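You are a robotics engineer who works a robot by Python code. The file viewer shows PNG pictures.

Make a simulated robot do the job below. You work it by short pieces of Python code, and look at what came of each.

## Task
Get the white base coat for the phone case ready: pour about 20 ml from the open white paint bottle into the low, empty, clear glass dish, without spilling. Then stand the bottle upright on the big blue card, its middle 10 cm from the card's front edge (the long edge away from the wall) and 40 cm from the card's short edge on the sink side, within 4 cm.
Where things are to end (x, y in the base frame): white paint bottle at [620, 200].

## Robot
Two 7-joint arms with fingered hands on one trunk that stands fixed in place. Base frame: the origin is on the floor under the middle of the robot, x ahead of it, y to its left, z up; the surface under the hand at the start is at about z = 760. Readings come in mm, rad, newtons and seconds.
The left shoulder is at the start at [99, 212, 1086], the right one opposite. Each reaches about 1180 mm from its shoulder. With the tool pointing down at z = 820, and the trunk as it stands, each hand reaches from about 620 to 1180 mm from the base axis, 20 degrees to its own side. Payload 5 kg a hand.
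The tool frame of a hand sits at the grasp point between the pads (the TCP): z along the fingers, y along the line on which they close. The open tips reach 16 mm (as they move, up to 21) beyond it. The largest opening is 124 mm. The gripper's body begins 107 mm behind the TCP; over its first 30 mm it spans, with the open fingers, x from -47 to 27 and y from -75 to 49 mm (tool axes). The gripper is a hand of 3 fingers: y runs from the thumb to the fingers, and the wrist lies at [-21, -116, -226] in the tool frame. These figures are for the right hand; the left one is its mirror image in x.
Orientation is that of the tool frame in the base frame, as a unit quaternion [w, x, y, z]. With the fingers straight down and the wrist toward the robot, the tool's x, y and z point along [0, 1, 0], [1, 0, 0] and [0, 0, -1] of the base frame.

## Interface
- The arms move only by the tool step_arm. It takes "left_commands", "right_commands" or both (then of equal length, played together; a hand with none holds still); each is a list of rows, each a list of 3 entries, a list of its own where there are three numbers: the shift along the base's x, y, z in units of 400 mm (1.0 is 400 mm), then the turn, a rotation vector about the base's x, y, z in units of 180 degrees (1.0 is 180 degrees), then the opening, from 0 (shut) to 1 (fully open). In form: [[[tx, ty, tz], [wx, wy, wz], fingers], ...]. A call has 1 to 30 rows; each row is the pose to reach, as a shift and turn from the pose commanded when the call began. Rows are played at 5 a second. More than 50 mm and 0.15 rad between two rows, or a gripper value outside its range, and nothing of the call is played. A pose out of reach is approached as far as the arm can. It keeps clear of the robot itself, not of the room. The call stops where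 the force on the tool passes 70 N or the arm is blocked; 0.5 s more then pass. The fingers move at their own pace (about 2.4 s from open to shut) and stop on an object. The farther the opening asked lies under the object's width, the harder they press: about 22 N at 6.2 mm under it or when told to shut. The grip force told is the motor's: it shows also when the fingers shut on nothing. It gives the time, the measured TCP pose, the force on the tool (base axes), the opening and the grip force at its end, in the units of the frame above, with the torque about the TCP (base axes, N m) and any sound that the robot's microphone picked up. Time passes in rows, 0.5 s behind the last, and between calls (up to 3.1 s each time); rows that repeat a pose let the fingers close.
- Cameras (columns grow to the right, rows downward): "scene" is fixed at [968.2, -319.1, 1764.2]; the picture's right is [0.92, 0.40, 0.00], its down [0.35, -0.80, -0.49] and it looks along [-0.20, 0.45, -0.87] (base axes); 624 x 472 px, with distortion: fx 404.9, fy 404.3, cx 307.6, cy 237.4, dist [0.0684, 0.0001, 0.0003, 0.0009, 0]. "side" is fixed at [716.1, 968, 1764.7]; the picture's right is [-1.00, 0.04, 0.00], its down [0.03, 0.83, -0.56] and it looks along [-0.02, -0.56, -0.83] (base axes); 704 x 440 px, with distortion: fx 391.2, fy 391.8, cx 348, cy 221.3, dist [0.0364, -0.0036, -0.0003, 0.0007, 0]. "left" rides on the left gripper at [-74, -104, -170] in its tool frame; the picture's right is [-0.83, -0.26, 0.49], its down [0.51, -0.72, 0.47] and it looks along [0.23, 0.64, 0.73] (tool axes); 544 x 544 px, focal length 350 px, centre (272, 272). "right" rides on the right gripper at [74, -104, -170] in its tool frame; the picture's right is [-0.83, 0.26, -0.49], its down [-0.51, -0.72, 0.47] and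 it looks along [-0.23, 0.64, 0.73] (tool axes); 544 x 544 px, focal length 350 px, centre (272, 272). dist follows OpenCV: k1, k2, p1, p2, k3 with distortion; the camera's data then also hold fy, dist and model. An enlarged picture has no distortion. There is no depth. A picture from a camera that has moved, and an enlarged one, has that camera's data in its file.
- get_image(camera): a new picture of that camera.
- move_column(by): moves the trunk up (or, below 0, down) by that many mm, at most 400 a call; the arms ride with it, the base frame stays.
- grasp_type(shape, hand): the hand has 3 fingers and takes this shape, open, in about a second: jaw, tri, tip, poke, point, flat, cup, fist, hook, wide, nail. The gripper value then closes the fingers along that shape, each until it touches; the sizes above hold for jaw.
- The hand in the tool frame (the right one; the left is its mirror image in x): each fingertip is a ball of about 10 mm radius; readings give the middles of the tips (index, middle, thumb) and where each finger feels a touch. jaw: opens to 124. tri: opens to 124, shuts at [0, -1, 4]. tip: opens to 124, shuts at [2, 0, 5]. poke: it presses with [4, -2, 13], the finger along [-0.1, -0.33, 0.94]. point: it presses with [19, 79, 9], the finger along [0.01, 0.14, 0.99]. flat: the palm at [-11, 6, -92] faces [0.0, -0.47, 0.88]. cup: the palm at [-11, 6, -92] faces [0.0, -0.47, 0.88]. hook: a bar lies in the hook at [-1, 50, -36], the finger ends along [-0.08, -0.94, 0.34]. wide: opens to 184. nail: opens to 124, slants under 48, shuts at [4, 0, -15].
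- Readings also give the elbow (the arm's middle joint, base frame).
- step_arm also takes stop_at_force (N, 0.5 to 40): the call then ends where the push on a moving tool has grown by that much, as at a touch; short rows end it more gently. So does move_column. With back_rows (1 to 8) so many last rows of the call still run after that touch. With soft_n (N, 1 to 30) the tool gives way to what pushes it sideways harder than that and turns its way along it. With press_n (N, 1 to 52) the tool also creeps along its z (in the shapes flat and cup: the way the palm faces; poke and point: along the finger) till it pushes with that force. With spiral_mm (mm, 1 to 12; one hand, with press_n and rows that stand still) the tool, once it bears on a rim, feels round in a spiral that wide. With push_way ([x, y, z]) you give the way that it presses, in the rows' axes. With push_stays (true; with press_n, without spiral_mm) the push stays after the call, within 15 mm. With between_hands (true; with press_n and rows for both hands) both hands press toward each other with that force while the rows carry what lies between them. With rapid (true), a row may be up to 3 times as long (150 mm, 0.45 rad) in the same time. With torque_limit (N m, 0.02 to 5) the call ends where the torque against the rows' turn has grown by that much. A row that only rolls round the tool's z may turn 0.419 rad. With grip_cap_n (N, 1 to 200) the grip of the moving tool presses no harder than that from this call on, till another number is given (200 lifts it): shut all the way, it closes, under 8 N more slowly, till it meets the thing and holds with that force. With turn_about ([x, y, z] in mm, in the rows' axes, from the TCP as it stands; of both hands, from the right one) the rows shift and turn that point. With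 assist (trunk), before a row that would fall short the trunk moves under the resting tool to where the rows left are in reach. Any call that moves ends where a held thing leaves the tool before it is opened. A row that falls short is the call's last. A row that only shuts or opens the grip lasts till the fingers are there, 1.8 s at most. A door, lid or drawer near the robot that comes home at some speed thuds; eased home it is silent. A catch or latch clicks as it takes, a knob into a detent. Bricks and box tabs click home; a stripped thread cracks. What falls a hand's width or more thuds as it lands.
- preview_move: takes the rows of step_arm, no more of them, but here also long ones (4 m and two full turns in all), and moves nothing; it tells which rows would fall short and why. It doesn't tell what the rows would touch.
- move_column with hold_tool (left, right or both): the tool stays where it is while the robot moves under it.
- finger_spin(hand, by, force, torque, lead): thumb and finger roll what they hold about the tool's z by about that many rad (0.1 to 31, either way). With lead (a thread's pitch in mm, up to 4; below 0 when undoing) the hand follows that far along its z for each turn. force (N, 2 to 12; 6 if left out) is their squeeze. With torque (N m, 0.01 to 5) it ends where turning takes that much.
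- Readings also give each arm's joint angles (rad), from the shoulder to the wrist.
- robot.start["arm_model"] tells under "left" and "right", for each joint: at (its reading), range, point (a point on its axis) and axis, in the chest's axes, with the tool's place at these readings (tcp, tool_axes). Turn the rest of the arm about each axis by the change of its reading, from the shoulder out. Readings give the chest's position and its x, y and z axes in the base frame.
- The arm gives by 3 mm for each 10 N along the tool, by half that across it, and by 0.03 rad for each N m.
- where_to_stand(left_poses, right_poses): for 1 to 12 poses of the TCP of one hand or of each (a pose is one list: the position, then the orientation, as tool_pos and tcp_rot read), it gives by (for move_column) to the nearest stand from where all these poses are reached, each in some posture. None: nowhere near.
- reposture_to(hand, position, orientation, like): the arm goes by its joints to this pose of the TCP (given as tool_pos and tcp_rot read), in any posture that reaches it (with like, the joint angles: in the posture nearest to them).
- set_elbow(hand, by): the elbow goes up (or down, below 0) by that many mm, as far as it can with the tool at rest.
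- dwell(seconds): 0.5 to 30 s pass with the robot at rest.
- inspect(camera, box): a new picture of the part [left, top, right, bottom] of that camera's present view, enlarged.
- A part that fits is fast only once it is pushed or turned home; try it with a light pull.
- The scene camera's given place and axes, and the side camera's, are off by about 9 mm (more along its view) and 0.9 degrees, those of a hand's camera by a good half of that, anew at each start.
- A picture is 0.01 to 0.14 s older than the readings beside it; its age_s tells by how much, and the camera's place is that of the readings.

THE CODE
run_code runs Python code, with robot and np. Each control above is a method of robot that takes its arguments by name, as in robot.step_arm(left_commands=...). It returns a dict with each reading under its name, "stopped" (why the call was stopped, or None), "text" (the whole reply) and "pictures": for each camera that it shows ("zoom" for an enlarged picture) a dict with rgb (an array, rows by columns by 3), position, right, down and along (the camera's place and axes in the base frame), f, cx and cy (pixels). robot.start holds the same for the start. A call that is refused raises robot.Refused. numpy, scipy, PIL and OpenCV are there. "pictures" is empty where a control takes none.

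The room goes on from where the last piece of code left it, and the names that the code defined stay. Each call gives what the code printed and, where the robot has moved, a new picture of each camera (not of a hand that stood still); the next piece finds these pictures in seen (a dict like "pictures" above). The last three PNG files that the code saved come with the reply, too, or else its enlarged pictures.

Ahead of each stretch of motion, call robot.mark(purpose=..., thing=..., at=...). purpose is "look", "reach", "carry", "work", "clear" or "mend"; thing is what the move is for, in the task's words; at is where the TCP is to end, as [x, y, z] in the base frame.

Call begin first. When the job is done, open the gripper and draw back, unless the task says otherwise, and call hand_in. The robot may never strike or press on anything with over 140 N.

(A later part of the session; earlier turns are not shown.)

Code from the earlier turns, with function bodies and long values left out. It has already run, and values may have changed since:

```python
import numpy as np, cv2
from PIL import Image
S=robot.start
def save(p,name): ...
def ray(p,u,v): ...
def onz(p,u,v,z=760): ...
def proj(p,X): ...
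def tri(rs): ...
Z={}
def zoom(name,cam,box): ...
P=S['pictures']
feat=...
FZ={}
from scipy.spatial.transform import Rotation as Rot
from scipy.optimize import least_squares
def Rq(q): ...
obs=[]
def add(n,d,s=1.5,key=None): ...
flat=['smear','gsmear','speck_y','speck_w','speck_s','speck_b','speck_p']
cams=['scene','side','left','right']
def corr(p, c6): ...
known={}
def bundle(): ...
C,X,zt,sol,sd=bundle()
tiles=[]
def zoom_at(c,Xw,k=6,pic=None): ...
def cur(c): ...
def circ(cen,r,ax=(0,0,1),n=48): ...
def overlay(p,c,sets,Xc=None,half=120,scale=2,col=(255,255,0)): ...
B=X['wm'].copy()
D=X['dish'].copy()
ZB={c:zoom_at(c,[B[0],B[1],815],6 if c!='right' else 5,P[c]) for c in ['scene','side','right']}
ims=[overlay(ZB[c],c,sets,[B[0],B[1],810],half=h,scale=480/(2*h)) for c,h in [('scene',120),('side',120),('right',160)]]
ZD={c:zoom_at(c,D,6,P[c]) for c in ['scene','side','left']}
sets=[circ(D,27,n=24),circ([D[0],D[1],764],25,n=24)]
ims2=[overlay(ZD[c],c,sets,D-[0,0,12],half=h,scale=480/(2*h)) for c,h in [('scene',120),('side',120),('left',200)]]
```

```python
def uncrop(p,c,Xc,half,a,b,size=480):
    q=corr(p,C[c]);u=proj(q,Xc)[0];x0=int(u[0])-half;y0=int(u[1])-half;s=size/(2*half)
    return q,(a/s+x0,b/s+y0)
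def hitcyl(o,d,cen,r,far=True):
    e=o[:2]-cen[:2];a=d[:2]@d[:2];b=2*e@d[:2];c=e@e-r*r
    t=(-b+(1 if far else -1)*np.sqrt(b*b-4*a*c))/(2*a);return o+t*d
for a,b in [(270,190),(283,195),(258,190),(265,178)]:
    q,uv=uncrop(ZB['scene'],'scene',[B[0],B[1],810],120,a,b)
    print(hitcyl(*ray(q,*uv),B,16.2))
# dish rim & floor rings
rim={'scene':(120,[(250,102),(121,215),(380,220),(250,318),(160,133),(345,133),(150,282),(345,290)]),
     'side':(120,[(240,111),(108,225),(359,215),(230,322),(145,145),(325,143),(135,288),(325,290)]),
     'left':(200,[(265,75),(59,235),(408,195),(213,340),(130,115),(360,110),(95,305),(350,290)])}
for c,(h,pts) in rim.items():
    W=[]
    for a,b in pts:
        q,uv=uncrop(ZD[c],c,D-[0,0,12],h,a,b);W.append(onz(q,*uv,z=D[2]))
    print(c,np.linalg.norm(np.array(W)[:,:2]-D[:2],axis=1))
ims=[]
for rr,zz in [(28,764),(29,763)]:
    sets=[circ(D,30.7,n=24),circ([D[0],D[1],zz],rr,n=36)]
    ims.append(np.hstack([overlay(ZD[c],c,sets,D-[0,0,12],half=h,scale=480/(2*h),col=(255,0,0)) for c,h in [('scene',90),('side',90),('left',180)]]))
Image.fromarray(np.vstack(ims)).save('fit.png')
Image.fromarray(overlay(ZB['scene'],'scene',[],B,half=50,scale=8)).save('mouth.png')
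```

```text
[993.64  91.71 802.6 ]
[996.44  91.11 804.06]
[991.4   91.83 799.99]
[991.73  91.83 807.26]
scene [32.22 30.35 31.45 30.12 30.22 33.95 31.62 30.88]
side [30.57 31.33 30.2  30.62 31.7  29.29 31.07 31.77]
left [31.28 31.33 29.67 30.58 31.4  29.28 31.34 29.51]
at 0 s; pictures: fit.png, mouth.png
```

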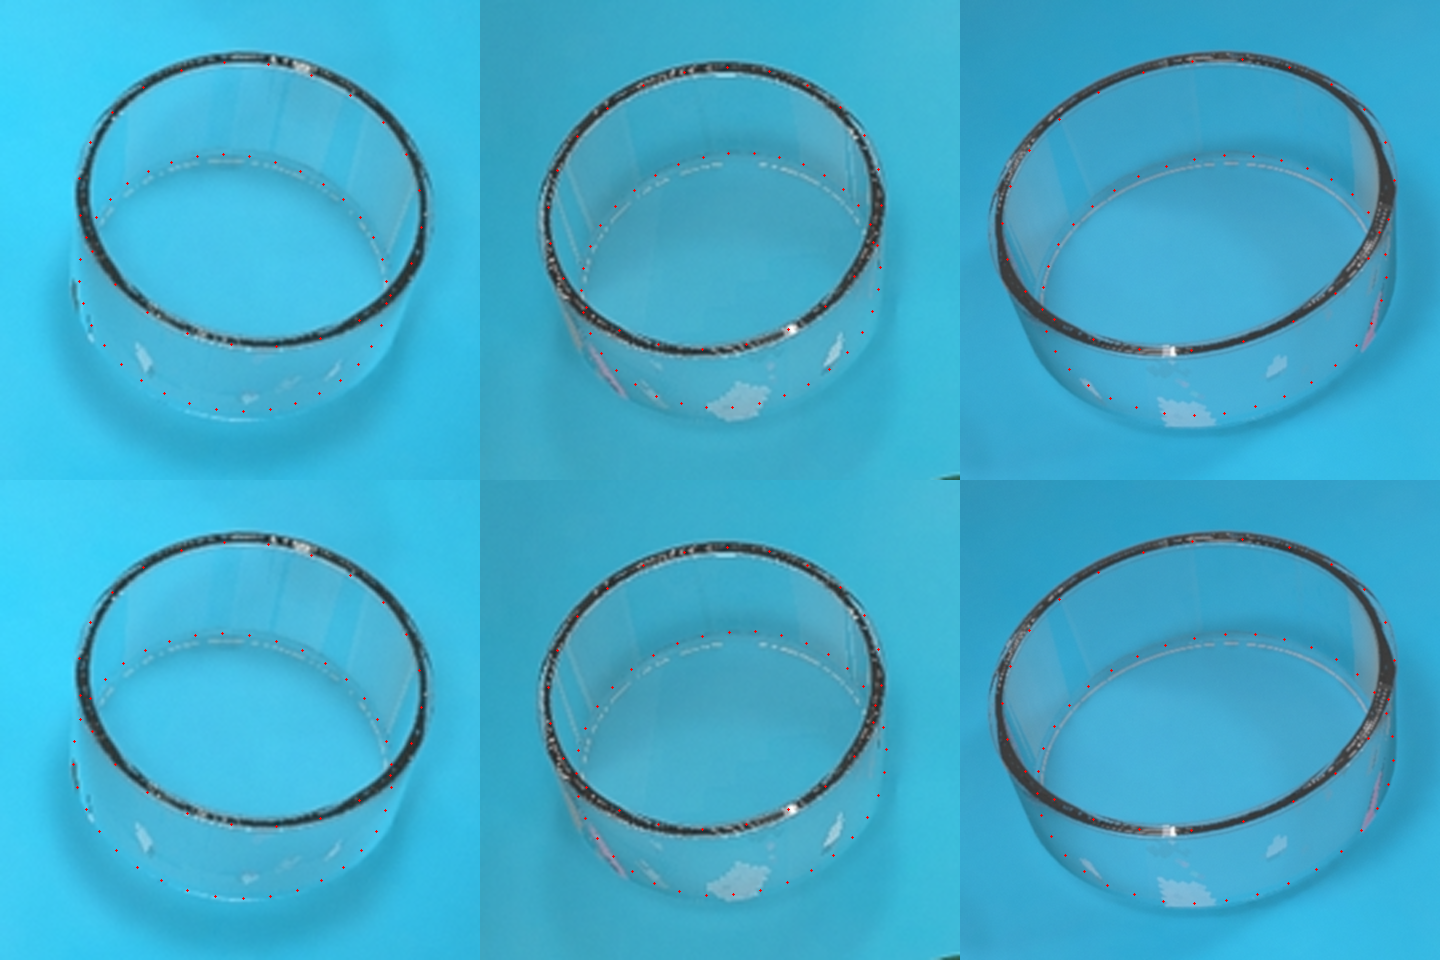

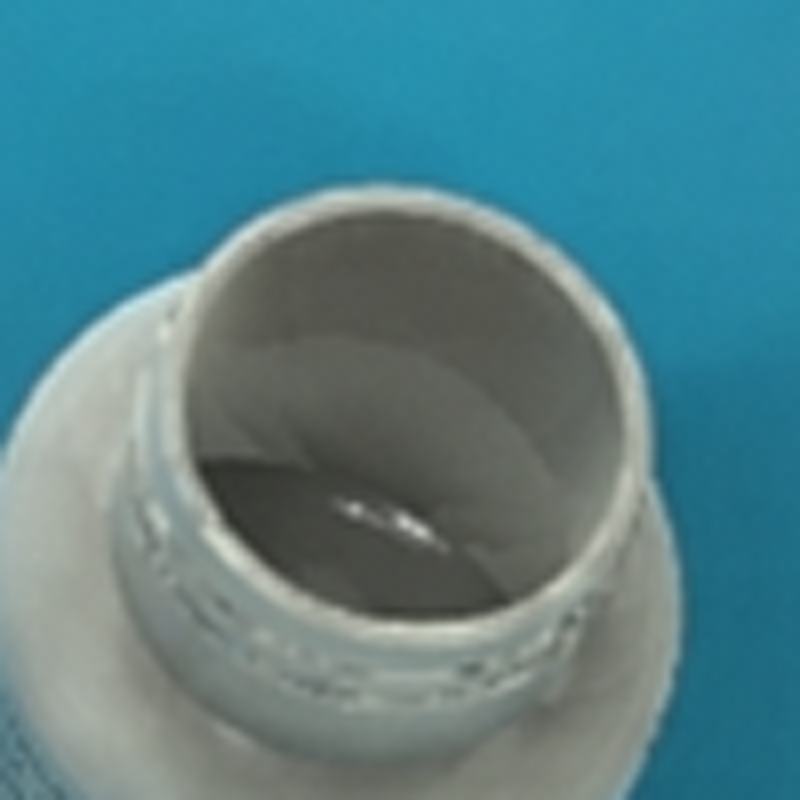

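```python
for a,b in [(250,458),(330,475),(400,505),(460,555),(505,600)]:
    q,uv=uncrop(ZB['scene'],'scene',B,50,a,b,800)
    print(hitcyl(*ray(q,*uv),B,16.0))
sc=corr(P['scene'],C['scene']);si=corr(P['side'],C['side'])
def t2(a,b): return tri([ray(sc,a[0]/2,a[1]/2),ray(si,b[0]/2,b[1]/2)])
for n,a,b in [('whiteglass',(541,533),(695,316)),('pinkcup',(719,710),(528,265)),('water',(640,747),(565,212)),('yellow',(849,717),(443,264)),('greencap',(672,373),None),('stamp',(838,316),(513,589)),('palette',(686,510),(603,390)),('stick0',(635,484),(652,396)),('towel',None,(424,76))]:
    if a and b: print(n,t2(a,b))
    elif a: print(n,onz(sc,a[0]/2,a[1]/2,778))
print('card front',[onz(si,u/2,v/2,761) for u,v in [(788,260),(806,370),(826,520),(858,770)]])
print('card sink edge',[onz(si,u/2,v/2,761) for u,v in [(750,231),(640,233),(500,237)]],[onz(sc,u/2,v/2,761) for u,v in [(360,687),(560,776),(740,862)]])
# kinematics
AM=S['arm_model'];chest=np.array(S['chest position']);CA=np.array(S['chest axes']).T
print(CA)
def fk(hand,q):
    m=AM[hand];R=np.eye(3);t=np.zeros(3);pts=[];axs=[]
    for i in range(7):
        p=np.array(m['point'][i]);a=np.array(m['axis'][i]);a=a/np.linalg.norm(a)
        pts.append(R@p+t);axs.append(R@a)
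        Ri=Rot.from_rotvec(a*(q[i]-m['at'][i])).as_matrix()
        t=R@(p-Ri@p)+t;R=R@Ri
    T=R@np.array(m['tcp'])+t;RT=R@np.array(m['tool_axes']).T
    return chest+CA@T,CA@RT,chest+np.array(pts)@CA.T,np.array(axs)@CA.T
for h in ['left','right']:
    T,R,pts,axs=fk(h,S[h+'_joint angles']);print(h,T,'\n',R,'\n',pts,'\n tool frame',(pts-T)@R)
```

```text
[986.38  90.73 804.05]
[990.52  91.59 803.84]
[994.39  91.4  803.99]
[998.14  90.26 803.39]
[1001.05   88.59  803.95]
whiteglass (array([693.41,  55.74, 803.55]), [0.2, 0.2])
pinkcup (array([982.51, -67.34, 811.81]), [0.2, 0.2])
water (array([ 917.1 , -149.79,  856.64]), [0.8, 0.8])
yellow (array([1112.82,  -28.31,  854.07]), [0.4, 0.4])
greencap [748.92 381.82 778.  ]
stamp (array([945.61, 545.84, 819.68]), [0.0, 0.0])
palette (array([848.72, 180.03, 767.81]), [1.5, 1.5])
stick0 (array([768.56, 191.95, 763.89]), [0.8, 0.8])
card front [array([ 516.66, -118.3 ,  761.  ]), array([511.93, 144.13, 761.  ]), array([513.91, 426.66, 761.  ]), array([518.84, 767.64, 761.  ])]
card sink edge [array([ 581.34, -199.99,  761.  ]), array([ 790.93, -202.32,  761.  ]), array([1056.  , -199.99,  761.  ])] [array([ 569.75, -202.44,  761.  ]), array([ 839.56, -198.56,  761.  ]), array([1059.41, -198.39,  761.  ])]
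[[ 0.81  0.    0.59]
 [-0.    1.   -0.  ]
 [-0.59  0.    0.81]]
left [ 663.67  549.15 1065.79] 
 [[-0.  1.  0.]
 [ 1.  0. -0.]
 [-0.  0. -1.]] 
 [[  99.37  127.4  1086.4 ]
 [  99.39  211.2  1086.4 ]
 [ 132.92  345.78 1049.51]
 [ 238.43  659.35  986.64]
 [ 348.12  652.92 1082.49]
 [ 547.74  570.56 1291.2 ]
 [ 580.94  570.58 1247.3 ]] 
 tool frame [[-420.9  -564.92  -20.31]
 [-337.1  -564.78  -20.41]
 [-202.53 -531.06   16.33]
 [ 110.95 -425.1    78.84]
 [ 104.24 -315.39  -16.95]
 [  21.33 -115.81 -225.48]
 [  21.34  -82.63 -181.56]]
right [ 767.35 -134.9  1051.76] 
 [[ 0.  1.  0.]
 [ 1. -0.  0.]
 [ 0.  0. -1.]] 
 [[  99.32 -128.5  1086.4 ]
 [  99.31 -212.2  1086.4 ]
 [ 207.64 -305.06 1071.02]
 [ 482.3  -499.13 1052.91]
 [ 558.78 -399.01 1126.31]
 [ 651.24 -156.33 1277.06]
 [ 684.36 -156.3  1233.22]] 
 tool frame [[   6.21 -667.98  -35.76]
 [ -77.49 -667.96  -35.8 ]
 [-170.33 -559.61  -20.29]
 [-364.32 -284.9    -1.82]
 [-264.13 -208.34  -75.05]
 [ -21.32 -115.73 -225.51]
 [ -21.32  -82.68 -181.61]]
at 0 s; pictures: none, as the robot has not moved
```

```python
ZT=761.1
cyl={'red':(922.8,37.2,17.5,857),'brown':(1107.4,29.6,17.5,857),'yellow':(1112.8,-28.3,17.5,857),'pink':(1107.8,-86,17.5,857),
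 'green':(804.8,456.5,17.5,853),'gcap':(749,382,15,780),'wcap':(1017.3,218.8,15,781),'wglass':(693.4,55.7,29,805),'pinkcup':(982.5,-67.3,28,813),'water':(917,-150,38,858),
 'stamp':(945.6,545.8,30,822),'palette':(848.7,180,78,778),'dish':(D[0],D[1],32,790.5)}
def Rz(a): return Rot.from_euler('z',a,degrees=True).as_matrix()
def Ry(a): return Rot.from_euler('y',a,degrees=True).as_matrix()
R0L=np.array([[0,0,1],[0,1,0],[-1,0,0]],float)  # columns: x down, y left, z forward
def Rgrasp(psi,th): return Rz(psi)@Ry(th)@R0L
def ik(hand,q0,T,R,it=60):
    q=np.array(q0,float);rg=np.array(AM[hand]['range'])
    for _ in range(it):
        t,r,pts,axs=fk(hand,q)
        e=np.r_[(T-t)/300,Rot.from_matrix(R@r.T).as_rotvec()]
        if np.abs(e).max()<1e-4: break
        J=np.vstack([np.cross(axs,t-pts).T/300,axs.T])
        dq=J.T@np.linalg.solve(J@J.T+1e-4*np.eye(6),e)
        q=np.clip(q+dq*min(1,.3/np.abs(dq).max()),rg[:,0],rg[:,1])
    return q,np.abs(e).max()
def seg(a,b,ra,rb,n=6): return [np.r_[np.array(a)*(1-s)+np.array(b)*s,ra*(1-s)+rb*s] for s in np.linspace(0,1,n)]
def handsph(g):
    w=g/2+10;L=[]
    for x in (-9,16):
        L+=seg([x,w,4],[x,w+10,-20],11,12,3)+seg([x,w+10,-20],[x,w*.7+30,-48],12,14,3)+seg([x,w*.7+30,-48],[x+3,35,-100],14,16,4)
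    L+=seg([0,-w,2],[0,-w-3,-22],11,13,3)+seg([0,-w-3,-22],[-5,-w*.5-28,-55],13,16,3)+seg([-5,-w*.5-28,-55],[-5,-42,-110],17,22,4)
    L+=seg([8,10,-115],[21,-60,-160],36,36,4)+seg([21,-83,-182],[21,-116,-226],48,55,3)+[np.array([-74,-104,-170,25])]
    return np.array(L)
def clear(sph,skip=()):
    best={}
    for n,(x,y,r,zt) in cyl.items():
        if n in skip: continue
        dr=np.maximum(np.hypot(sph[:,0]-x,sph[:,1]-y)-r,0);dz=np.maximum(sph[:,2]-zt,0)
        best[n]=(np.hypot(dr,dz)-sph[:,3]).min()
    best['table']=(np.hypot(np.maximum(490-sph[:,0],0),np.maximum(sph[:,2]-ZT,0))-sph[:,3]).min()
    return sorted([(round(float(v)),k) for k,v in best.items()])
def body(q,g,hand='left'):
    T,R,pts,_=fk(hand,q);h=handsph(g)
    s=np.c_[T+h[:,:3]@R.T,h[:,3]]
    arm=np.array(seg(pts[5],pts[4],55,90,5)+seg(pts[4],pts[3],90,70,3))
    return s,arm,pts
def slerp(Ra,Rb,s): return Rot.from_rotvec(Rot.from_matrix(Rb@Ra.T).as_rotvec()*s).as_matrix()@Ra
def follow(q,T1,R1,n=12,hand='left'):
    T0,R0,_,_=fk(hand,q)
    for s in np.linspace(0,1,n+1)[1:]:
        q,e=ik(hand,q,T0+(T1-T0)*s,slerp(R0,R1,s))
    return q,e
q0=np.array(S['left_joint angles'])
for th in (15,25,35):
  for psi in (-30,-45,-60,-75,-90):
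    q,e=follow(q0,np.array([B[0],B[1],808]),Rgrasp(psi,th))
    s,arm,pts=body(q,58)
    print(th,psi,q,round(e,3),'elbow',pts[3].round(),clear(s)[:3],clear(arm)[:2])
```

```text
15 -30 [ 1.09 -0.05 -0.21  1.59 -0.48 -0.78  1.89] 0.0 elbow [342. 179. 674.] [(-11, 'red'), (-6, 'wglass'), (14, 'palette')] [(-81, 'table'), (-42, 'wglass')]
15 -45 [ 1.1   0.03 -0.16  1.58  0.02 -0.68  1.49] 0.0 elbow [348. 222. 677.] [(3, 'red'), (9, 'palette'), (19, 'table')] [(-89, 'table'), (16, 'palette')]
15 -60 [ 1.16  0.15 -0.17  1.5   0.57 -0.67  1.1 ] 0.0 elbow [368. 276. 695.] [(9, 'palette'), (10, 'red'), (19, 'table')] [(-90, 'table'), (11, 'palette')]
15 -75 [ 1.24  0.2  -0.16  1.35  1.06 -0.77  0.67] 0.0 elbow [398. 303. 723.] [(9, 'palette'), (13, 'red'), (19, 'table')] [(-90, 'table'), (4, 'palette')]
15 -90 [ 1.37  0.21 -0.14  1.12  1.37 -0.99  0.32] 0.0 elbow [441. 304. 762.] [(5, 'dish'), (12, 'palette'), (17, 'wcap')] [(-85, 'table'), (-9, 'dish')]
25 -30 [ 1.18  0.08 -0.37  1.6  -0.37 -1.03  1.9 ] 0.0 elbow [379. 239. 697.] [(-13, 'red'), (20, 'table'), (31, 'wglass')] [(-90, 'table'), (-15, 'wglass')]
25 -45 [ 1.18  0.13 -0.28  1.6   0.01 -0.89  1.56] 0.0 elbow [375. 265. 698.] [(1, 'red'), (20, 'table'), (35, 'palette')] [(-90, 'table'), (28, 'wglass')]
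25 -60 [ 1.21  0.21 -0.25  1.53  0.46 -0.82  1.2 ] 0.0 elbow [388. 300. 713.] [(10, 'red'), (20, 'table'), (38, 'palette')] [(-90, 'table'), (28, 'palette')]
25 -75 [ 1.29  0.25 -0.24  1.39  0.9  -0.85  0.78] 0.0 elbow [412. 322. 740.] [(13, 'red'), (20, 'table'), (40, 'palette')] [(-86, 'table'), (26, 'palette')]
25 -90 [ 1.4   0.25 -0.22  1.17  1.24 -1.01  0.4 ] 0.0 elbow [448. 322. 776.] [(19, 'red'), (20, 'table'), (36, 'wcap')] [(-63, 'table'), (13, 'gcap')]
35 -30 [ 1.29  0.16 -0.49  1.58 -0.25 -1.24  1.88] 0.0 elbow [415. 273. 731.] [(-14, 'red'), (20, 'table'), (51, 'palette')] [(-79, 'table'), (7, 'wglass')]
35 -45 [ 1.27  0.21 -0.4   1.59  0.04 -1.08  1.58] 0.0 elbow [406. 296. 727.] [(0, 'red'), (20, 'table'), (54, 'palette')] [(-81, 'table'), (46, 'wglass')]
35 -60 [ 1.29  0.25 -0.35  1.53  0.39 -0.97  1.24] 0.0 elbow [411. 320. 738.] [(9, 'red'), (20, 'table'), (56, 'wcap')] [(-74, 'table'), (51, 'palette')]
35 -75 [ 1.35  0.29 -0.32  1.41  0.78 -0.96  0.86] 0.0 elbow [428. 336. 760.] [(13, 'red'), (21, 'table'), (58, 'palette')] [(-65, 'table'), (52, 'palette')]
35 -90 [ 1.44  0.28 -0.3   1.22  1.11 -1.05  0.47] 0.0 elbow [457. 335. 791.] [(19, 'red'), (21, 'table'), (56, 'palette')] [(-40, 'table'), (28, 'gcap')]
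at 0 s; pictures: none, as the robot has not moved
```

```python
def mkrows(T0,R0,poses):
    rows=[]
    for T,R,g in poses:
        rows.append([list(map(float,(np.array(T)-T0)/400)),list(map(float,Rot.from_matrix(R@R0.T).as_rotvec()/np.pi)),float(g)])
    return rows
T0=np.array(S['left_tool_pos']);R0=Rq(S['left_tcp_rot'])
r=robot.preview_move(left_commands=mkrows(T0,R0,[([940,170,900],Rgrasp(-70,30),.5),([B[0],B[1],810],Rgrasp(-70,30),.5)]))
print({k:v for k,v in r.items() if k!='pictures'})
def swivel(q,zel,hand='left'):
    T,R,pts,_=fk(hand,q);q=q.copy()
    for _ in range(200):
        t,r,pts,axs=fk(hand,q)
        J=np.vstack([np.cross(axs,t-pts).T/300,axs.T]);n=np.linalg.svd(J)[2][-1]
        dz=(fk(hand,q+n*1e-3)[2][3][2]-pts[3][2])/1e-3
        e=zel-pts[3][2]
        if abs(e)<1: break
        q,_e=ik(hand,q+n*np.clip(e/dz,-.1,.1),T,R)
    return q
for th in (25,35):
  for psi in (-60,-75):
    q,e=follow(q0,np.array([B[0],B[1],808]),Rgrasp(psi,th))
    for zel in (850,900,950,1000,1100):
        q=swivel(q,zel);s,arm,pts=body(q,58)
        print(th,psi,q,'elbow',pts[3].round(),clear(arm)[:3])
```

```text
{'stopped': None, 'text': 'every row is in reach\nleft fingertips at the last pose, as now bent (base frame): [[1061.0, 93.0, 816.0], [1057.0, 104.0, 794.0], [925.0, 49.0, 809.0]]', 'every row is in reach': '', 'left fingertips at the last pose, as now bent (base frame)': [[1061.0, 93.0, 816.0], [1057.0, 104.0, 794.0], [925.0, 49.0, 809.0]]}
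25 -60 [ 1.53  0.62 -0.97  1.53  0.39 -0.58  1.98] elbow [430. 466. 850.] [(-3, 'table'), (51, 'palette'), (58, 'gcap')]
25 -60 [ 1.67  0.68 -1.21  1.53  0.32 -0.53  2.22] elbow [445. 487. 900.] [(34, 'table'), (51, 'palette'), (65, 'gcap')]
25 -60 [ 1.83  0.71 -1.44  1.53  0.22 -0.5   2.48] elbow [460. 497. 950.] [(51, 'palette'), (68, 'table'), (76, 'gcap')]
25 -60 [ 1.99  0.71 -1.68  1.53  0.11 -0.48  2.75] elbow [ 475.  497. 1000.] [(51, 'palette'), (68, 'table'), (89, 'gcap')]
25 -60 [ 2.12  0.69 -1.88  1.53 -0.01 -0.47  3.  ] elbow [ 488.  490. 1044.] [(51, 'palette'), (68, 'table'), (103, 'gcap')]
25 -75 [ 1.53  0.6  -0.89  1.39  1.11 -0.47  1.17] elbow [435. 460. 850.] [(-3, 'table'), (31, 'gcap'), (51, 'palette')]
25 -75 [ 1.67  0.67 -1.14  1.39  1.13 -0.34  1.33] elbow [447. 484. 900.] [(34, 'table'), (42, 'gcap'), (51, 'palette')]
25 -75 [ 1.82  0.71 -1.4   1.39  1.07 -0.22  1.54] elbow [461. 496. 950.] [(51, 'palette'), (57, 'gcap'), (63, 'dish')]
25 -75 [ 1.98  0.71 -1.66  1.39  0.75 -0.12  2.02] elbow [ 474.  497. 1000.] [(51, 'palette'), (63, 'dish'), (68, 'table')]
25 -75 [ 2.1   0.7  -1.85  1.39 -0.12 -0.08  3.  ] elbow [ 485.  492. 1038.] [(51, 'palette'), (63, 'dish'), (68, 'table')]
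35 -60 [ 1.55  0.58 -0.91  1.53  0.49 -0.78  1.75] elbow [442. 450. 850.] [(9, 'table'), (70, 'gcap'), (71, 'palette')]
35 -60 [ 1.68  0.65 -1.14  1.53  0.5  -0.72  1.93] elbow [455. 474. 900.] [(45, 'table'), (80, 'palette'), (81, 'gcap')]
35 -60 [ 1.83  0.69 -1.36  1.53  0.48 -0.66  2.12] elbow [467. 487. 950.] [(82, 'table'), (87, 'palette'), (98, 'gcap')]
35 -60 [ 1.98  0.7  -1.59  1.53  0.45 -0.6   2.31] elbow [ 479.  491. 1000.] [(87, 'palette'), (104, 'table'), (113, 'gcap')]
35 -60 [ 2.28  0.64 -2.05  1.53  0.3  -0.5   2.77] elbow [ 503.  471. 1100.] [(87, 'palette'), (104, 'table'), (124, 'wglass')]
35 -75 [ 1.54  0.57 -0.83  1.41  0.96 -0.68  1.18] elbow [445. 446. 850.] [(8, 'table'), (52, 'gcap'), (72, 'palette')]
35 -75 [ 1.68  0.64 -1.08  1.41  1.01 -0.56  1.31] elbow [455. 473. 900.] [(45, 'table'), (67, 'gcap'), (81, 'palette')]
35 -75 [ 1.82  0.69 -1.32  1.41  1.03 -0.45  1.46] elbow [466. 489. 950.] [(82, 'gcap'), (82, 'table'), (84, 'green')]
35 -75 [ 1.98  0.7  -1.57  1.41  1.01 -0.34  1.63] elbow [ 477.  494. 1000.] [(87, 'palette'), (90, 'green'), (97, 'dish')]
35 -75 [ 2.28  0.64 -2.07  1.41  0.5  -0.14  2.46] elbow [ 501.  473. 1100.] [(87, 'palette'), (100, 'dish'), (104, 'table')]
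at 0 s; pictures: scene, side
```

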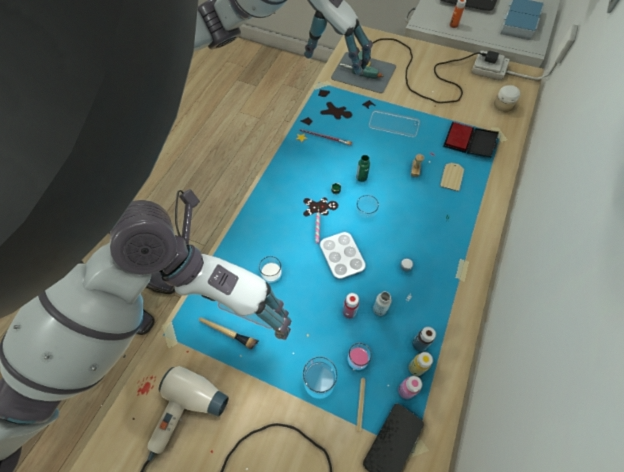

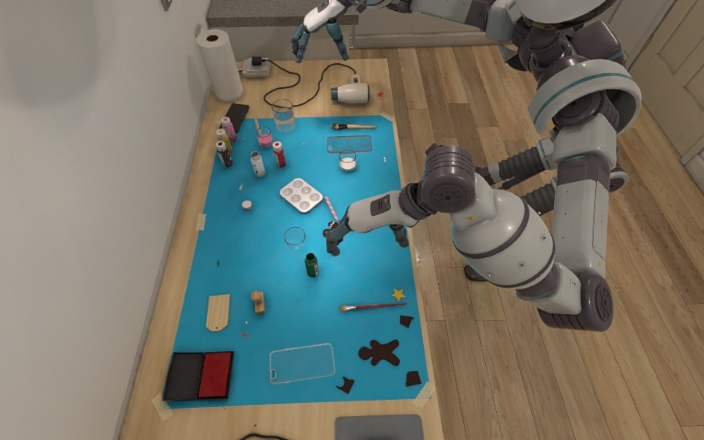

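```python
TH=28;PSI=-65;HG=47  # pitch, azimuth, grip height over the card
Rg=Rgrasp(PSI,TH);Tg=np.array([B[0],B[1],ZT+HG])
qg,e=follow(q0,Tg,Rg);qg=swivel(qg,950);print('grasp',qg)
HB=B[2]-ZT
def pourpose(phi,rho,tau,lip,th=TH,hg=HG):
    Rb=Rz(phi)@Ry(tau)          # bottle frame: z axis, x toward the lip
    R=Rb@Rgrasp(rho,th)
    T=np.array(lip)-Rb@np.array([11.2,0,HB-hg])
    return T,R,Rb
def bottlesph(T,Rb,hg=HG):
    a=Rb[:,2]
    return np.array(seg(T-a*(hg-10),T+a*(70-hg-8),19,19,6)+seg(T+a*(75-hg),T+a*(HB-hg-6),13,13,2))
lip=np.array([D[0],D[1],D[2]+24])
for phi in (-120,-100,-30,0,30,60):
  for rho in (-90,-60,-30,0,30):
    if not -125<=phi+rho<=0: continue
    q=qg.copy();T,R,Rb=pourpose(phi,rho,0,lip+[0,0,110]);q,e=follow(q,T,R);q=swivel(q,980);qa=q.copy()
    m=[]
    for tau,h in [(20,95),(40,65),(55,40),(65,15),(75,3),(85,0),(92,0)]:
        T,R,Rb=pourpose(phi,rho,tau,lip+[0,0,h]);q,e=follow(q,T,R,4);q=swivel(q,980)
        s,arm,pts=body(q,32);m+=clear(np.vstack([s,arm]))[:1]+[(a,'B'+b) for a,b in clear(bottlesph(T,Rb),('dish',))[:1]]
    print(phi,rho,qa,'->',q,round(e,3),sorted(m)[:2],'wrist',pts[5].round())
for psi in (-90,-75,-60,-45,-30):
    q,e=follow(qg,np.array([620,200,ZT+HG]),Rgrasp(psi,TH));q=swivel(q,950);s,arm,pts=body(q,60)
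    print('place',psi,q,round(e,3),pts[3].round(),pts[5].round(),clear(s)[:2],clear(arm)[:2])
```

```text
grasp [ 1.82  0.71 -1.4   1.49  0.46 -0.44  2.18]
-120 0 [ 1.84  0.83 -1.09  0.84 -0.71  1.44  2.88] -> [ 1.48  0.87 -0.67  1.72 -2.45  1.26  3.  ] 0.0 [(13, 'dish'), (16, 'dish')] wrist [ 733.  365. 1032.]
-120 30 [ 2.11  1.16 -1.7   1.4  -0.36  0.62  3.  ] -> [ 1.6   1.19 -1.13  1.86  0.24 -0.57  0.71] 0.0 [(9, 'dish'), (10, 'dish')] wrist [657. 412. 946.]
-100 0 [ 1.9   1.09 -1.38  1.25 -0.51  0.9   3.  ] -> [ 1.79  0.96 -1.13  1.74  0.63 -1.36  0.4 ] 0.0 [(16, 'dish'), (20, 'dish')] wrist [ 735.  321. 1032.]
-100 30 [ 2.5   1.22 -2.21  1.68 -0.14  0.1   3.  ] -> [ 1.69  1.12 -1.25  1.94  0.07 -1.04  0.98] 0.0 [(9, 'dish'), (10, 'dish')] wrist [648. 339. 946.]
-30 -90 [ 1.83  0.88 -1.11  0.93 -0.68  1.4   2.89] -> [ 2.11  0.3  -2.57  0.11 -0.21  2.01  3.  ] 0.495 [(-14, 'dish'), (-14, 'dish')] wrist [979. 461. 961.]
-30 -60 [ 2.12  1.19 -1.72  1.45 -0.36  0.59  3.  ] -> [ 2.45  0.38 -2.56  0.68 -0.5   1.68  3.  ] 0.698 [(17, 'Bgcap'), (17, 'Bgcap')] wrist [ 974.  382. 1065.]
-30 -30 [ 1.42  1.26 -0.89  1.83  0.97 -0.4   1.67] -> [ 2.1   0.69 -1.43  1.14  1.24 -2.01  1.16] 0.0 [(0, 'dish'), (4, 'dish')] wrist [ 904.  328. 1062.]
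-30 0 [ 1.57  1.2  -1.09  2.04  0.2  -1.01  2.59] -> [ 2.21  0.69 -1.7   1.42  1.   -2.01  1.49] 0.0 [(13, 'dish'), (16, 'dish')] wrist [ 843.  225. 1032.]
-30 30 [ 1.8   0.99 -1.35  2.01  0.14 -1.69  2.89] -> [ 2.43  0.52 -2.24  1.53  0.97 -2.01  1.91] 0.0 [(9, 'dish'), (9, 'dish')] wrist [796. 149. 946.]
0 -90 [ 2.14  1.19 -1.74  1.47 -0.35  0.58  3.  ] -> [ 2.41  0.55 -2.56  0.76  0.19  1.68  3.  ] 0.875 [(19, 'Bgcap'), (19, 'Bgcap')] wrist [927. 498. 993.]
0 -60 [ 1.42  1.26 -0.89  1.84  0.94 -0.41  1.7 ] -> [ 1.94  0.73 -1.14  0.95  1.68 -2.01  1.47] 0.0 [(-9, 'dish'), (-5, 'green')] wrist [ 908.  473. 1028.]
0 -30 [ 1.57  1.2  -1.1   2.04  0.2  -1.02  2.6 ] -> [ 2.16  0.7  -1.55  1.1   1.55 -2.01  1.69] 0.0 [(0, 'dish'), (4, 'dish')] wrist [ 909.  354. 1062.]
0 0 [ 1.81  0.98 -1.35  2.02  0.14 -1.7   2.9 ] -> [ 2.39  0.52 -2.07  1.15  1.54 -2.01  1.9 ] 0.0 [(13, 'dish'), (16, 'dish')] wrist [ 908.  234. 1032.]
30 -90 [ 1.44  1.25 -0.91  1.84  0.91 -0.41  1.72] -> [ 1.76  1.02 -1.19  1.25  2.3  -1.36  1.67] 0.0 [(-36, 'green'), (-36, 'green')] wrist [794. 554. 939.]
30 -60 [ 1.59  1.19 -1.12  2.04  0.2  -1.03  2.6 ] -> [ 1.81  0.89 -1.03  1.24  1.8  -1.75  2.08] 0.0 [(-19, 'green'), (-19, 'green')] wrist [ 840.  482. 1028.]
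30 -30 [ 1.81  0.97 -1.36  2.01  0.15 -1.71  2.9 ] -> [ 2.08  0.74 -1.4   1.12  1.69 -2.01  2.25] 0.0 [(0, 'dish'), (4, 'dish')] wrist [ 900.  379. 1062.]
60 -90 [ 1.61  1.18 -1.14  2.04  0.2  -1.04  2.61] -> [ 1.6   1.18 -1.1   1.64  2.06 -0.79  2.23] 0.0 [(-13, 'dish'), (-13, 'dish')] wrist [700. 495. 939.]
60 -60 [ 1.82  0.96 -1.37  2.    0.15 -1.71  2.9 ] -> [ 1.75  1.01 -1.03  1.5   1.78 -1.42  2.66] 0.0 [(-9, 'dish'), (-4, 'dish')] wrist [ 776.  455. 1028.]
place -90 [ 2.15  1.43 -1.99  2.18 -0.48  0.05  3.  ] 0.0 [ 198.  680. 1067.] [504. 409. 895.] [(20, 'table'), (97, 'palette')] [(79, 'table'), (203, 'gcap')]
place -75 [ 0.61  1.31 -0.37  2.32  0.52 -0.36  1.91] 0.0 [131. 670. 950.] [454. 372. 895.] [(20, 'table'), (106, 'palette')] [(84, 'table'), (248, 'gcap')]
place -60 [ 0.73  1.31 -0.56  2.44 -0.   -0.68  2.47] 0.0 [144. 669. 950.] [415. 323. 895.] [(20, 'table'), (110, 'palette')] [(98, 'table'), (289, 'gcap')]
place -45 [ 1.15  1.28 -1.06  2.51 -0.18 -1.11  2.73] 0.007 [197. 661. 951.] [392. 267. 894.] [(19, 'table'), (113, 'wglass')] [(110, 'table'), (296, 'wglass')]
place -30 [ 1.55  1.15 -1.51  2.51 -0.2  -1.56  2.91] 0.041 [282. 633. 950.] [392. 209. 887.] [(11, 'table'), (105, 'wglass')] [(104, 'table'), (264, 'wglass')]
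at 0 s; pictures: none, as the robot has not moved
```

```python
TH=27;PSI=-66;HG=47
Rg=Rgrasp(PSI,TH);fw=Rz(PSI)@[1,0,0]
Tg=np.array([B[0],B[1],ZT+HG])-2*fw
Tpre=Tg-95*Rg[:,2]
cmd={'T':np.array(S['left_tool_pos']),'R':Rq(S['left_tcp_rot']),'g':1.0}
log=[]
def show(r):
    print('t',r.get('time'),'stopped',r['stopped'])
    for k in ['left_tool_pos','left_tcp_rot','left_wrist_force','left_wrist_torque','left_finger_gap','left_grip_force','left_joint angles','left_elbow','chest position']:
        print(' ',k,r.get(k))
def go(poses,quiet=False,**kw):
    r=robot.step_arm(left_commands=mkrows(cmd['T'],cmd['R'],poses),**kw)
    if r['stopped'] is None:
        cmd['T'],cmd['R'],cmd['g']=np.array(poses[-1][0],float),poses[-1][1],poses[-1][2]
    else:
        cmd['T'],cmd['R'],cmd['g']=np.array(r['left_tool_pos']),Rq(r['left_tcp_rot']),poses[-1][2]
    log.append(r)
    if not quiet:
        show(r);print('  err',np.array(r['left_tool_pos'])-poses[-1][0],np.degrees(Rot.from_matrix(Rq(r['left_tcp_rot'])@poses[-1][1].T).as_rotvec()))
    return r
def ease(n): 
    s=np.linspace(0,1,n+1)[1:];return .35*s+.65*(.5-.5*np.cos(np.pi*s))
Ta,Ra=cmd['T'].copy(),cmd['R'].copy()
def reachpose(s):
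    T=Ta+(Tpre-Ta)*s;T[2]+=20*np.sin(np.pi*s)
    return T,slerp(Ra,Rg,s),max(.46,1-.54*s/.55)
q=q0.copy()
for s in np.linspace(0,1,11)[1:]:
    T,R,g=reachpose(s);q,e=ik('left',q,T,R);sp,arm,pts=body(q,g*124);print(round(s,1),q,pts[3].round(),clear(sp)[:1],clear(arm)[:1])
robot.mark(purpose='reach',thing='white paint bottle',at=list(map(float,Tg)))
r=go([reachpose(.55*s) for s in ease(10)])
print(r['text'])
```

```text
0.1 [ 1.38  1.14 -0.06  1.86  1.22 -1.7   0.39] [264. 645. 963.] [(190, 'green')] [(223, 'table')]
0.2 [ 1.39  1.06 -0.08  1.86  1.19 -1.66  0.5 ] [287. 627. 939.] [(166, 'green')] [(189, 'table')]
0.3 [ 1.38  0.98 -0.1   1.86  1.15 -1.6   0.6 ] [308. 607. 914.] [(147, 'green')] [(155, 'table')]
0.4 [ 1.36  0.9  -0.12  1.85  1.1  -1.54  0.69] [326. 584. 887.] [(130, 'green')] [(122, 'table')]
0.5 [ 1.34  0.82 -0.13  1.84  1.05 -1.46  0.77] [341. 558. 859.] [(128, 'green')] [(88, 'table')]
0.6 [ 1.31  0.74 -0.14  1.82  0.99 -1.38  0.85] [352. 529. 831.] [(143, 'dish')] [(54, 'table')]
0.7 [ 1.28  0.65 -0.16  1.79  0.92 -1.29  0.91] [362. 495. 802.] [(124, 'dish')] [(22, 'table')]
0.8 [ 1.26  0.55 -0.17  1.75  0.85 -1.18  0.97] [369. 458. 775.] [(108, 'palette')] [(-9, 'table')]
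0.9 [ 1.23  0.46 -0.18  1.69  0.79 -1.07  1.01] [374. 416. 751.] [(82, 'wcap')] [(-43, 'table')]
1.0 [ 1.22  0.36 -0.19  1.61  0.73 -0.95  1.04] [378. 372. 731.] [(54, 'wcap')] [(-74, 'table')]
t 2.5 stopped None
  left_tool_pos [824.7, 332.3, 967.1]
  left_tcp_rot [0.251, 0.597, 0.744, -0.166]
  left_wrist_force [0.0, -0.3, -0.2]
  left_wrist_torque [0.0, -0.01, -0.01]
  left_finger_gap 57.9
  left_grip_force 0.0
  left_joint angles [1.328, 0.778, -0.138, 1.831, 1.021, -1.422, 0.813]
  left_elbow [348.4, 544.3, 844.8]
  chest position [83.3, -0.5, 1098.2]
  err [ 0.49  0.12 -0.08] [-0.33  0.24  0.19]
time: 2.5
left_tool_pos: [824.7, 332.3, 967.1]
left_tcp_rot: [0.251, 0.597, 0.744, -0.166]
left_wrist_force: [0.0, -0.3, -0.2]
left_wrist_torque: [0.0, -0.01, -0.01]
left_finger_gap: 57.9
left_grip_force: 0.0
left_shape: jaw
left_fingertips: [[-7.2, 36.6, 5.0], [15.6, 39.0, 5.2], [0.4, -38.6, 2.6]]
left_joint angles: [1.328, 0.778, -0.138, 1.831, 1.021, -1.422, 0.813]
left_elbow: [348.4, 544.3, 844.8]
right_tool_pos: [766.8, -134.2, 1051.2]
right_tcp_rot: [0.0, 0.708, 0.706, 0.0]
right_wrist_force: [-0.6, 0.5, -0.4]
right_wrist_torque: [-0.01, -0.02, -0.01]
right_finger_gap: 123.7
right_grip_force: 0.0
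right_shape: jaw
right_fingertips: [[8.9, 71.4, 4.0], [-16.4, 71.7, 4.9], [-0.1, -71.6, 1.9]]
right_joint angles: [2.061, 0.703, -0.958, 1.922, -2.105, 1.787, -2.166]
right_elbow: [481.7, -497.2, 1055.0]
left joints allow a turn about the tool's z of: [3.491, -2.443]
trunk travel left (down, up): [-275.0, 288.0]
chest position: [83.3, -0.5, 1098.2]
chest axes: [[0.8073, -0.0001, -0.5901], [0.0001, 1.0, 0.0], [0.5901, 0.0, 0.8073]]
at 2 s; pictures: scene, left, side
```

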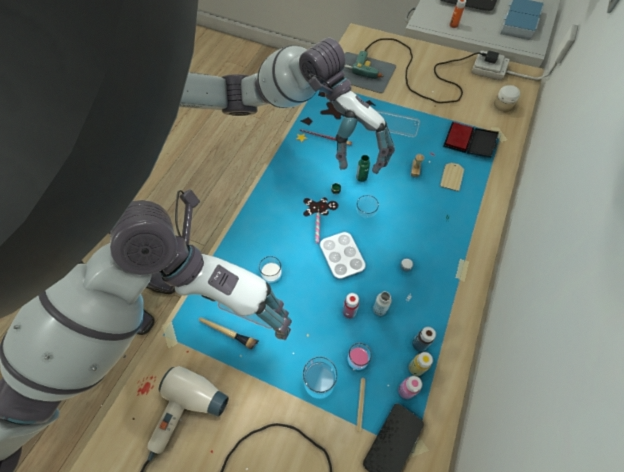

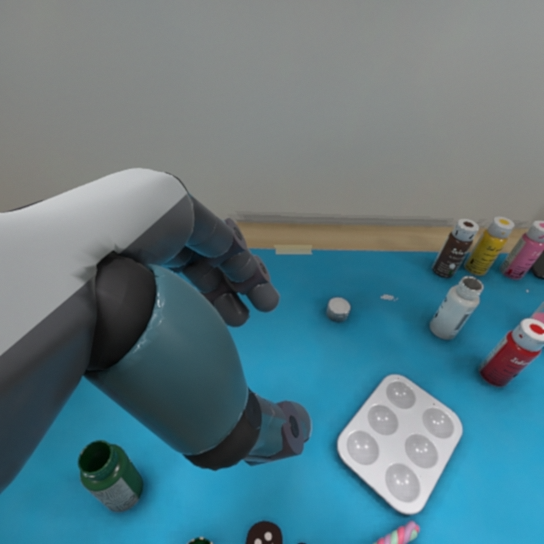

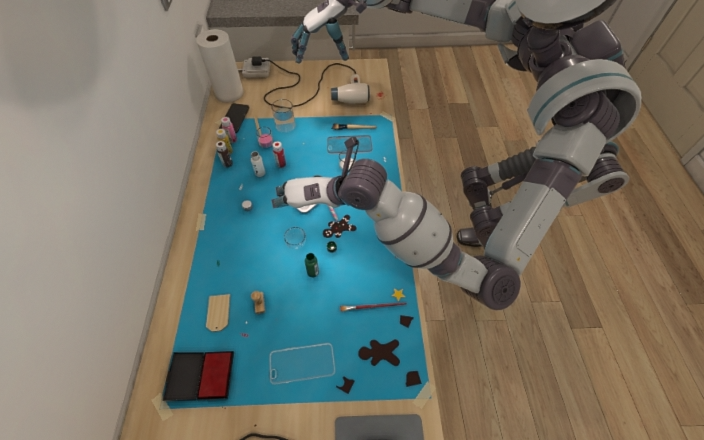

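```python
PL1=seen['left']
ZL1={n:zoom_at('left',X[n],6,PL1) for n in ['wm','red','brown','cap','green','pinktop']}
Image.fromarray(np.vstack([np.hstack([overlay(ZL1[n],'left',[circ(X[n],11.7 if n in('wm','green') else 7,n=16)],X[n],half=100,scale=2,col=(255,0,0)) for n in l]) for l in (['wm','red','brown'],['cap','green','pinktop'])])).save('l1.png')
def pourpose(phi,rho,tau,lip):
    Rb=Rz(phi)@Ry(tau);R=Rb@Rgrasp(rho,TH)
    Tax=np.array(lip)-Rb@np.array([11.2,0,HB-HG])
    return Tax-2*(Rb@Rz(rho)@[1,0,0]),R,Rb
def bott(T,R):
    a=R@np.array([-np.cos(np.radians(TH)),0,-np.sin(np.radians(TH))]);n=R@np.array([-np.sin(np.radians(TH)),0,np.cos(np.radians(TH))])
    c=T+2*n
    return np.array(seg(c-a*(HG-10),c+a*(62-HG),19,19,6)+seg(c+a*(75-HG),c+a*(HB-HG-6),13,13,2))
from scipy.interpolate import PchipInterpolator as Pch
def carry_in(phi,rho,lip,n=24,tau1=62):
    # lip position, tilt and roll as smooth functions of s
    l0=np.array([B[0],B[1],B[2]])+Rz(phi)@[11.2,0,0]
    u=lip-l0;u[2]=0
    ks=[0,.14,.3,.55,.8,1]
    L=[l0,l0+[0,0,22]+u*.01,l0+[0,0,50]+u*.13,l0+[0,0,58]+u*.55,l0+[0,0,25]+u*.9,lip+[0,0,14]]
    fl=Pch(ks,np.array(L));ft=Pch(ks,[0,0,4,22,46,tau1]);fr=Pch([0,.25,1],[PSI-phi,PSI-phi,rho])
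    return [pourpose(phi,float(fr(s)),float(ft(s)),fl(s))[:2] for s in np.linspace(0,1,n+1)[1:]]
def sim(q,poses,g=32,held=True,pr=False):
    m=[];Q=[];mb=[]
    for T,R,*_ in poses:
        q,e=follow(q,T,R,2);sp,arm,pts=body(q,g);Q.append(np.r_[q,pts[3][2],e])
        c1=clear(sp)[0];c2=clear(arm)[0];c3=clear(bott(T,R))[:2]
        c3=[c for c in c3 if c[1]!='table'][0]
        m.append((c1,c2,c3))
        if pr: print(T.round(),q,pts[3].round(),round(e,3),c1,c2,c3 if held else '')
    return q,np.array(Q),[min(x[i] for x in m) for i in range(3)]
def vis(cam,sp):
    pts=circ([D[0],D[1],771],28,n=24);out=[]
    for p in pts:
        d=cam-p;L=np.linalg.norm(d);d/=L
        t=np.clip((sp[:,:3]-p)@d,0,L-40);out.append((np.linalg.norm(p+np.outer(t,d)-sp[:,:3],axis=1)>sp[:,3]).all())
    return round(np.mean(out),2)
qn=np.array(r['left_joint angles'])
lip=np.array([D[0],D[1],D[2]+24])
for zel in (900,950,1000):
  qp,e=follow(qn,Tpre,Rg);qp=swivel(qp,zel);qg,e=follow(qp,Tg,Rg)
  print('zel',zel,'pre',qp,'grasp',qg,clear(body(qg,57)[1])[:2])
  for phi,rho in [(-100,0),(-100,20),(-90,0),(-90,15),(-90,-15)]:
    ps=carry_in(phi,rho,lip)+[pourpose(phi,rho,t,lip)[:2] for t in (70,80,88)]
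    q,Q,m=sim(qg,ps);T,R=ps[-1];sp=np.vstack(list(body(q,32)[:2])+[bott(T,R)])
    print('  ',phi,rho,q,'q6max',Q[:,5].max().round(2),'q7max',Q[:,6].max().round(2),'elbow',Q[:,7].min().round(),m,'vis',vis(sc['position'],sp),vis(si['position'],sp),vis(T+R@[-74,-104,-170],np.delete(sp,len(handsph(32))-1,0)))
```

```text
zel 900 pre [ 1.58  0.82 -0.99  1.61  0.78 -0.52  1.68] grasp [ 1.56  0.64 -0.99  1.49  0.64 -0.52  1.72] [(9, 'table'), (52, 'gcap')]
   -100 0 [ 2.01  1.01 -1.41  1.72  0.78 -1.22  0.5 ] q6max -0.53 q7max 1.72 elbow 865.0 [(10, 'dish'), (13, 'table'), (3, 'dish')] vis 1.0 0.17 1.0
   -100 20 [ 1.82  1.11 -1.3   1.89  0.38 -1.05  0.82] q6max -0.53 q7max 1.72 elbow 865.0 [(10, 'dish'), (13, 'table'), (3, 'dish')] vis 1.0 0.08 1.0
   -90 0 [ 2.    0.98 -1.39  1.72  0.73 -1.37  0.66] q6max -0.53 q7max 1.72 elbow 865.0 [(10, 'dish'), (13, 'table'), (3, 'dish')] vis 1.0 0.04 1.0
   -90 15 [ 1.87  1.05 -1.33  1.86  0.43 -1.28  0.86] q6max -0.53 q7max 1.72 elbow 865.0 [(11, 'dish'), (13, 'table'), (3, 'dish')] vis 1.0 0.08 1.0
   -90 -15 [ 2.09  0.89 -1.45  1.54  0.96 -1.48  0.46] q6max -0.53 q7max 1.72 elbow 865.0 [(3, 'dish'), (13, 'table'), (3, 'dish')] vis 1.0 0.12 0.96
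zel 950 pre [ 1.74  0.87 -1.24  1.61  0.71 -0.43  1.89] grasp [ 1.69  0.69 -1.2   1.49  0.57 -0.45  1.94] [(42, 'table'), (58, 'palette')]
   -100 0 [ 2.25  1.01 -1.74  1.72  0.85 -1.12  0.61] q6max -0.46 q7max 1.94 elbow 911.0 [(10, 'dish'), (47, 'table'), (3, 'dish')] vis 1.0 0.17 1.0
   -100 20 [ 2.05  1.13 -1.6   1.89  0.39 -1.    0.94] q6max -0.46 q7max 1.94 elbow 911.0 [(10, 'dish'), (47, 'table'), (3, 'dish')] vis 1.0 0.08 1.0
   -90 0 [ 2.22  0.98 -1.69  1.72  0.81 -1.27  0.75] q6max -0.46 q7max 1.94 elbow 911.0 [(10, 'dish'), (47, 'table'), (3, 'dish')] vis 1.0 0.04 1.0
   -90 15 [ 2.09  1.06 -1.62  1.86  0.48 -1.22  0.98] q6max -0.46 q7max 1.94 elbow 911.0 [(11, 'dish'), (47, 'table'), (3, 'dish')] vis 1.0 0.08 1.0
   -90 -15 [ 2.29  0.88 -1.75  1.54  1.09 -1.36  0.53] q6max -0.46 q7max 1.94 elbow 911.0 [(3, 'dish'), (47, 'table'), (3, 'dish')] vis 1.0 0.12 0.96
zel 1000 pre [ 1.92  0.9  -1.49  1.61  0.58 -0.36  2.15] grasp [ 1.84  0.72 -1.43  1.49  0.46 -0.39  2.2 ] [(58, 'palette'), (73, 'gcap')]
   -100 0 [ 2.64  0.9  -2.29  1.72  0.96 -0.91  0.8 ] q6max -0.35 q7max 2.2 elbow 959.0 [(10, 'dish'), (65, 'palette'), (3, 'dish')] vis 1.0 0.17 1.0
   -100 20 [ 2.37  1.09 -2.01  1.89  0.39 -0.94  1.12] q6max -0.4 q7max 2.2 elbow 959.0 [(10, 'dish'), (65, 'palette'), (3, 'dish')] vis 1.0 0.08 1.0
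   -90 0 [ 2.54  0.91 -2.15  1.72  0.92 -1.11  0.91] q6max -0.4 q7max 2.2 elbow 959.0 [(10, 'dish'), (65, 'palette'), (3, 'dish')] vis 1.0 0.04 1.0
   -90 15 [ 2.4   1.02 -2.01  1.86  0.53 -1.14  1.14] q6max -0.4 q7max 2.2 elbow 959.0 [(11, 'dish'), (65, 'palette'), (3, 'dish')] vis 1.0 0.08 1.0
   -90 -15 [ 2.59  0.79 -2.23  1.54  1.29 -1.14  0.63] q6max -0.4 q7max 2.2 elbow 959.0 [(3, 'dish'), (65, 'palette'), (3, 'dish')] vis 1.0 0.12 0.96
at 2 s; pictures: l1.png
```

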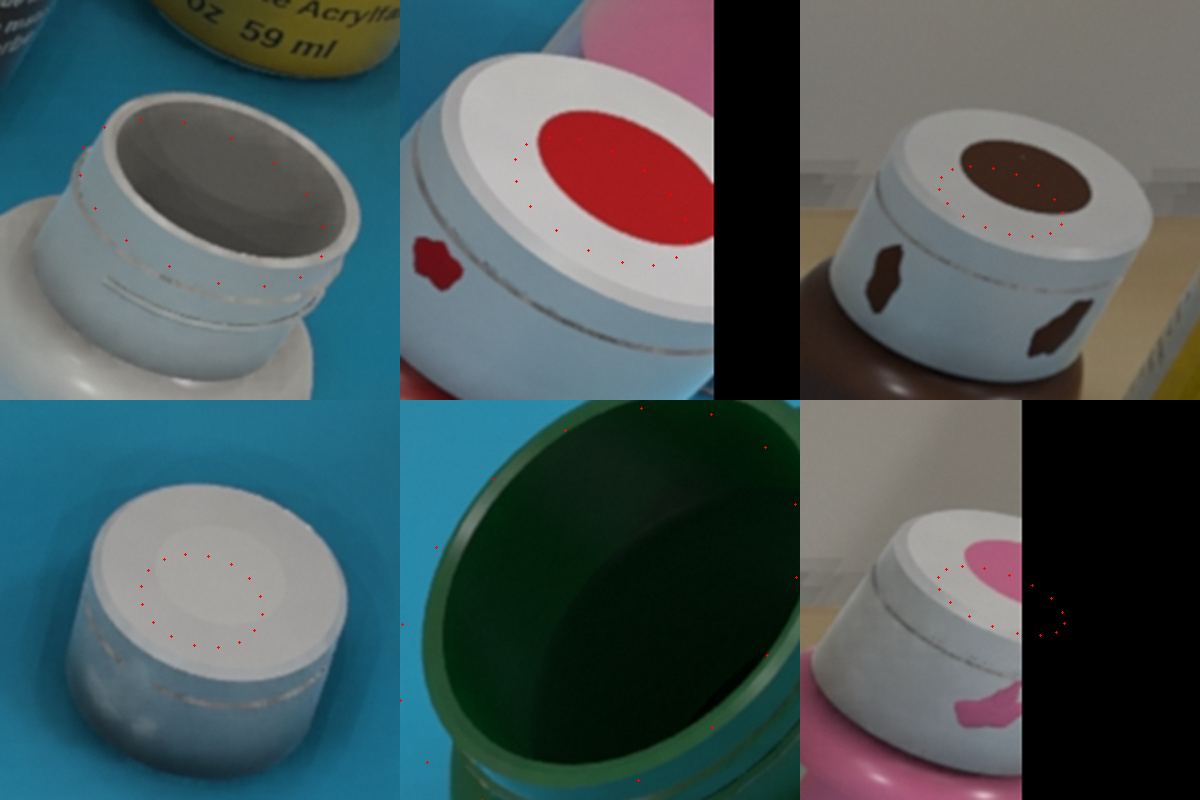

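```python
def addcrop(n,c,p,Xc,half,a,b,size,s=1.5,view=None):
    q,uv=uncrop(p,c,Xc,half,a,b,size);pp=dict(p);pp['view']=view;obs.append((n,c,pp,uv,s))
for n,a,b,s in [('wm',231,180,2),('red',231,178,3),('brown',226,177,2),('cap',220,175,2)]:
    addcrop(n,'left',ZL1[n],X[n],100,a,b,400,s,'L1')
print({k:v for k,v in ZL1['wm'].items() if k!='rgb'});print({k:v for k,v in PL1.items() if k!='rgb'})
Tm=np.array(r['left_tool_pos']);Rm=Rq(r['left_tcp_rot'])
for nm,p,T_,R_ in [('start',P['left'],np.array(S['left_tool_pos']),Rq(S['left_tcp_rot'])),('now',PL1,Tm,Rm),('nowcmd',PL1,cmd['T'],cmd['R'])]:
    print(nm,(p['position']-T_)@R_,np.round(p['along']@R_*1000),np.round(p['right']@R_*1000))
im=PL1['rgb'];Image.fromarray(overlay(ZL1['green'],'left',[],X['green'],half=200,scale=1.5)).save('g.png')
```

```text
{'position': array([ 706.5,  341.9, 1143.7]), 'right': array([-0.04, -1.  ,  0.06]), 'down': array([-0.7 , -0.02, -0.72]), 'along': array([ 0.72, -0.07, -0.7 ]), 'f': 2095.5, 'cx': -908.7, 'cy': 191.3, 'age_s': 0.091}
{'position': array([ 706.5,  341.9, 1143.7]), 'right': array([-0.04, -1.  ,  0.06]), 'down': array([-0.7 , -0.02, -0.72]), 'along': array([ 0.72, -0.07, -0.7 ]), 'f': 350.5, 'cx': 272.0, 'cy': 272.0, 'age_s': 0.091}
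start [ -73.86 -103.94 -171.06] [231. 642. 731.] [-832. -260.  491.]
now [ -74.08 -103.26 -170.59] [229. 643. 731.] [-829. -264.  492.]
nowcmd [ -73.88 -101.9  -171.07] [230. 640. 733.] [-833. -260.  488.]
at 2 s; pictures: g.png
```

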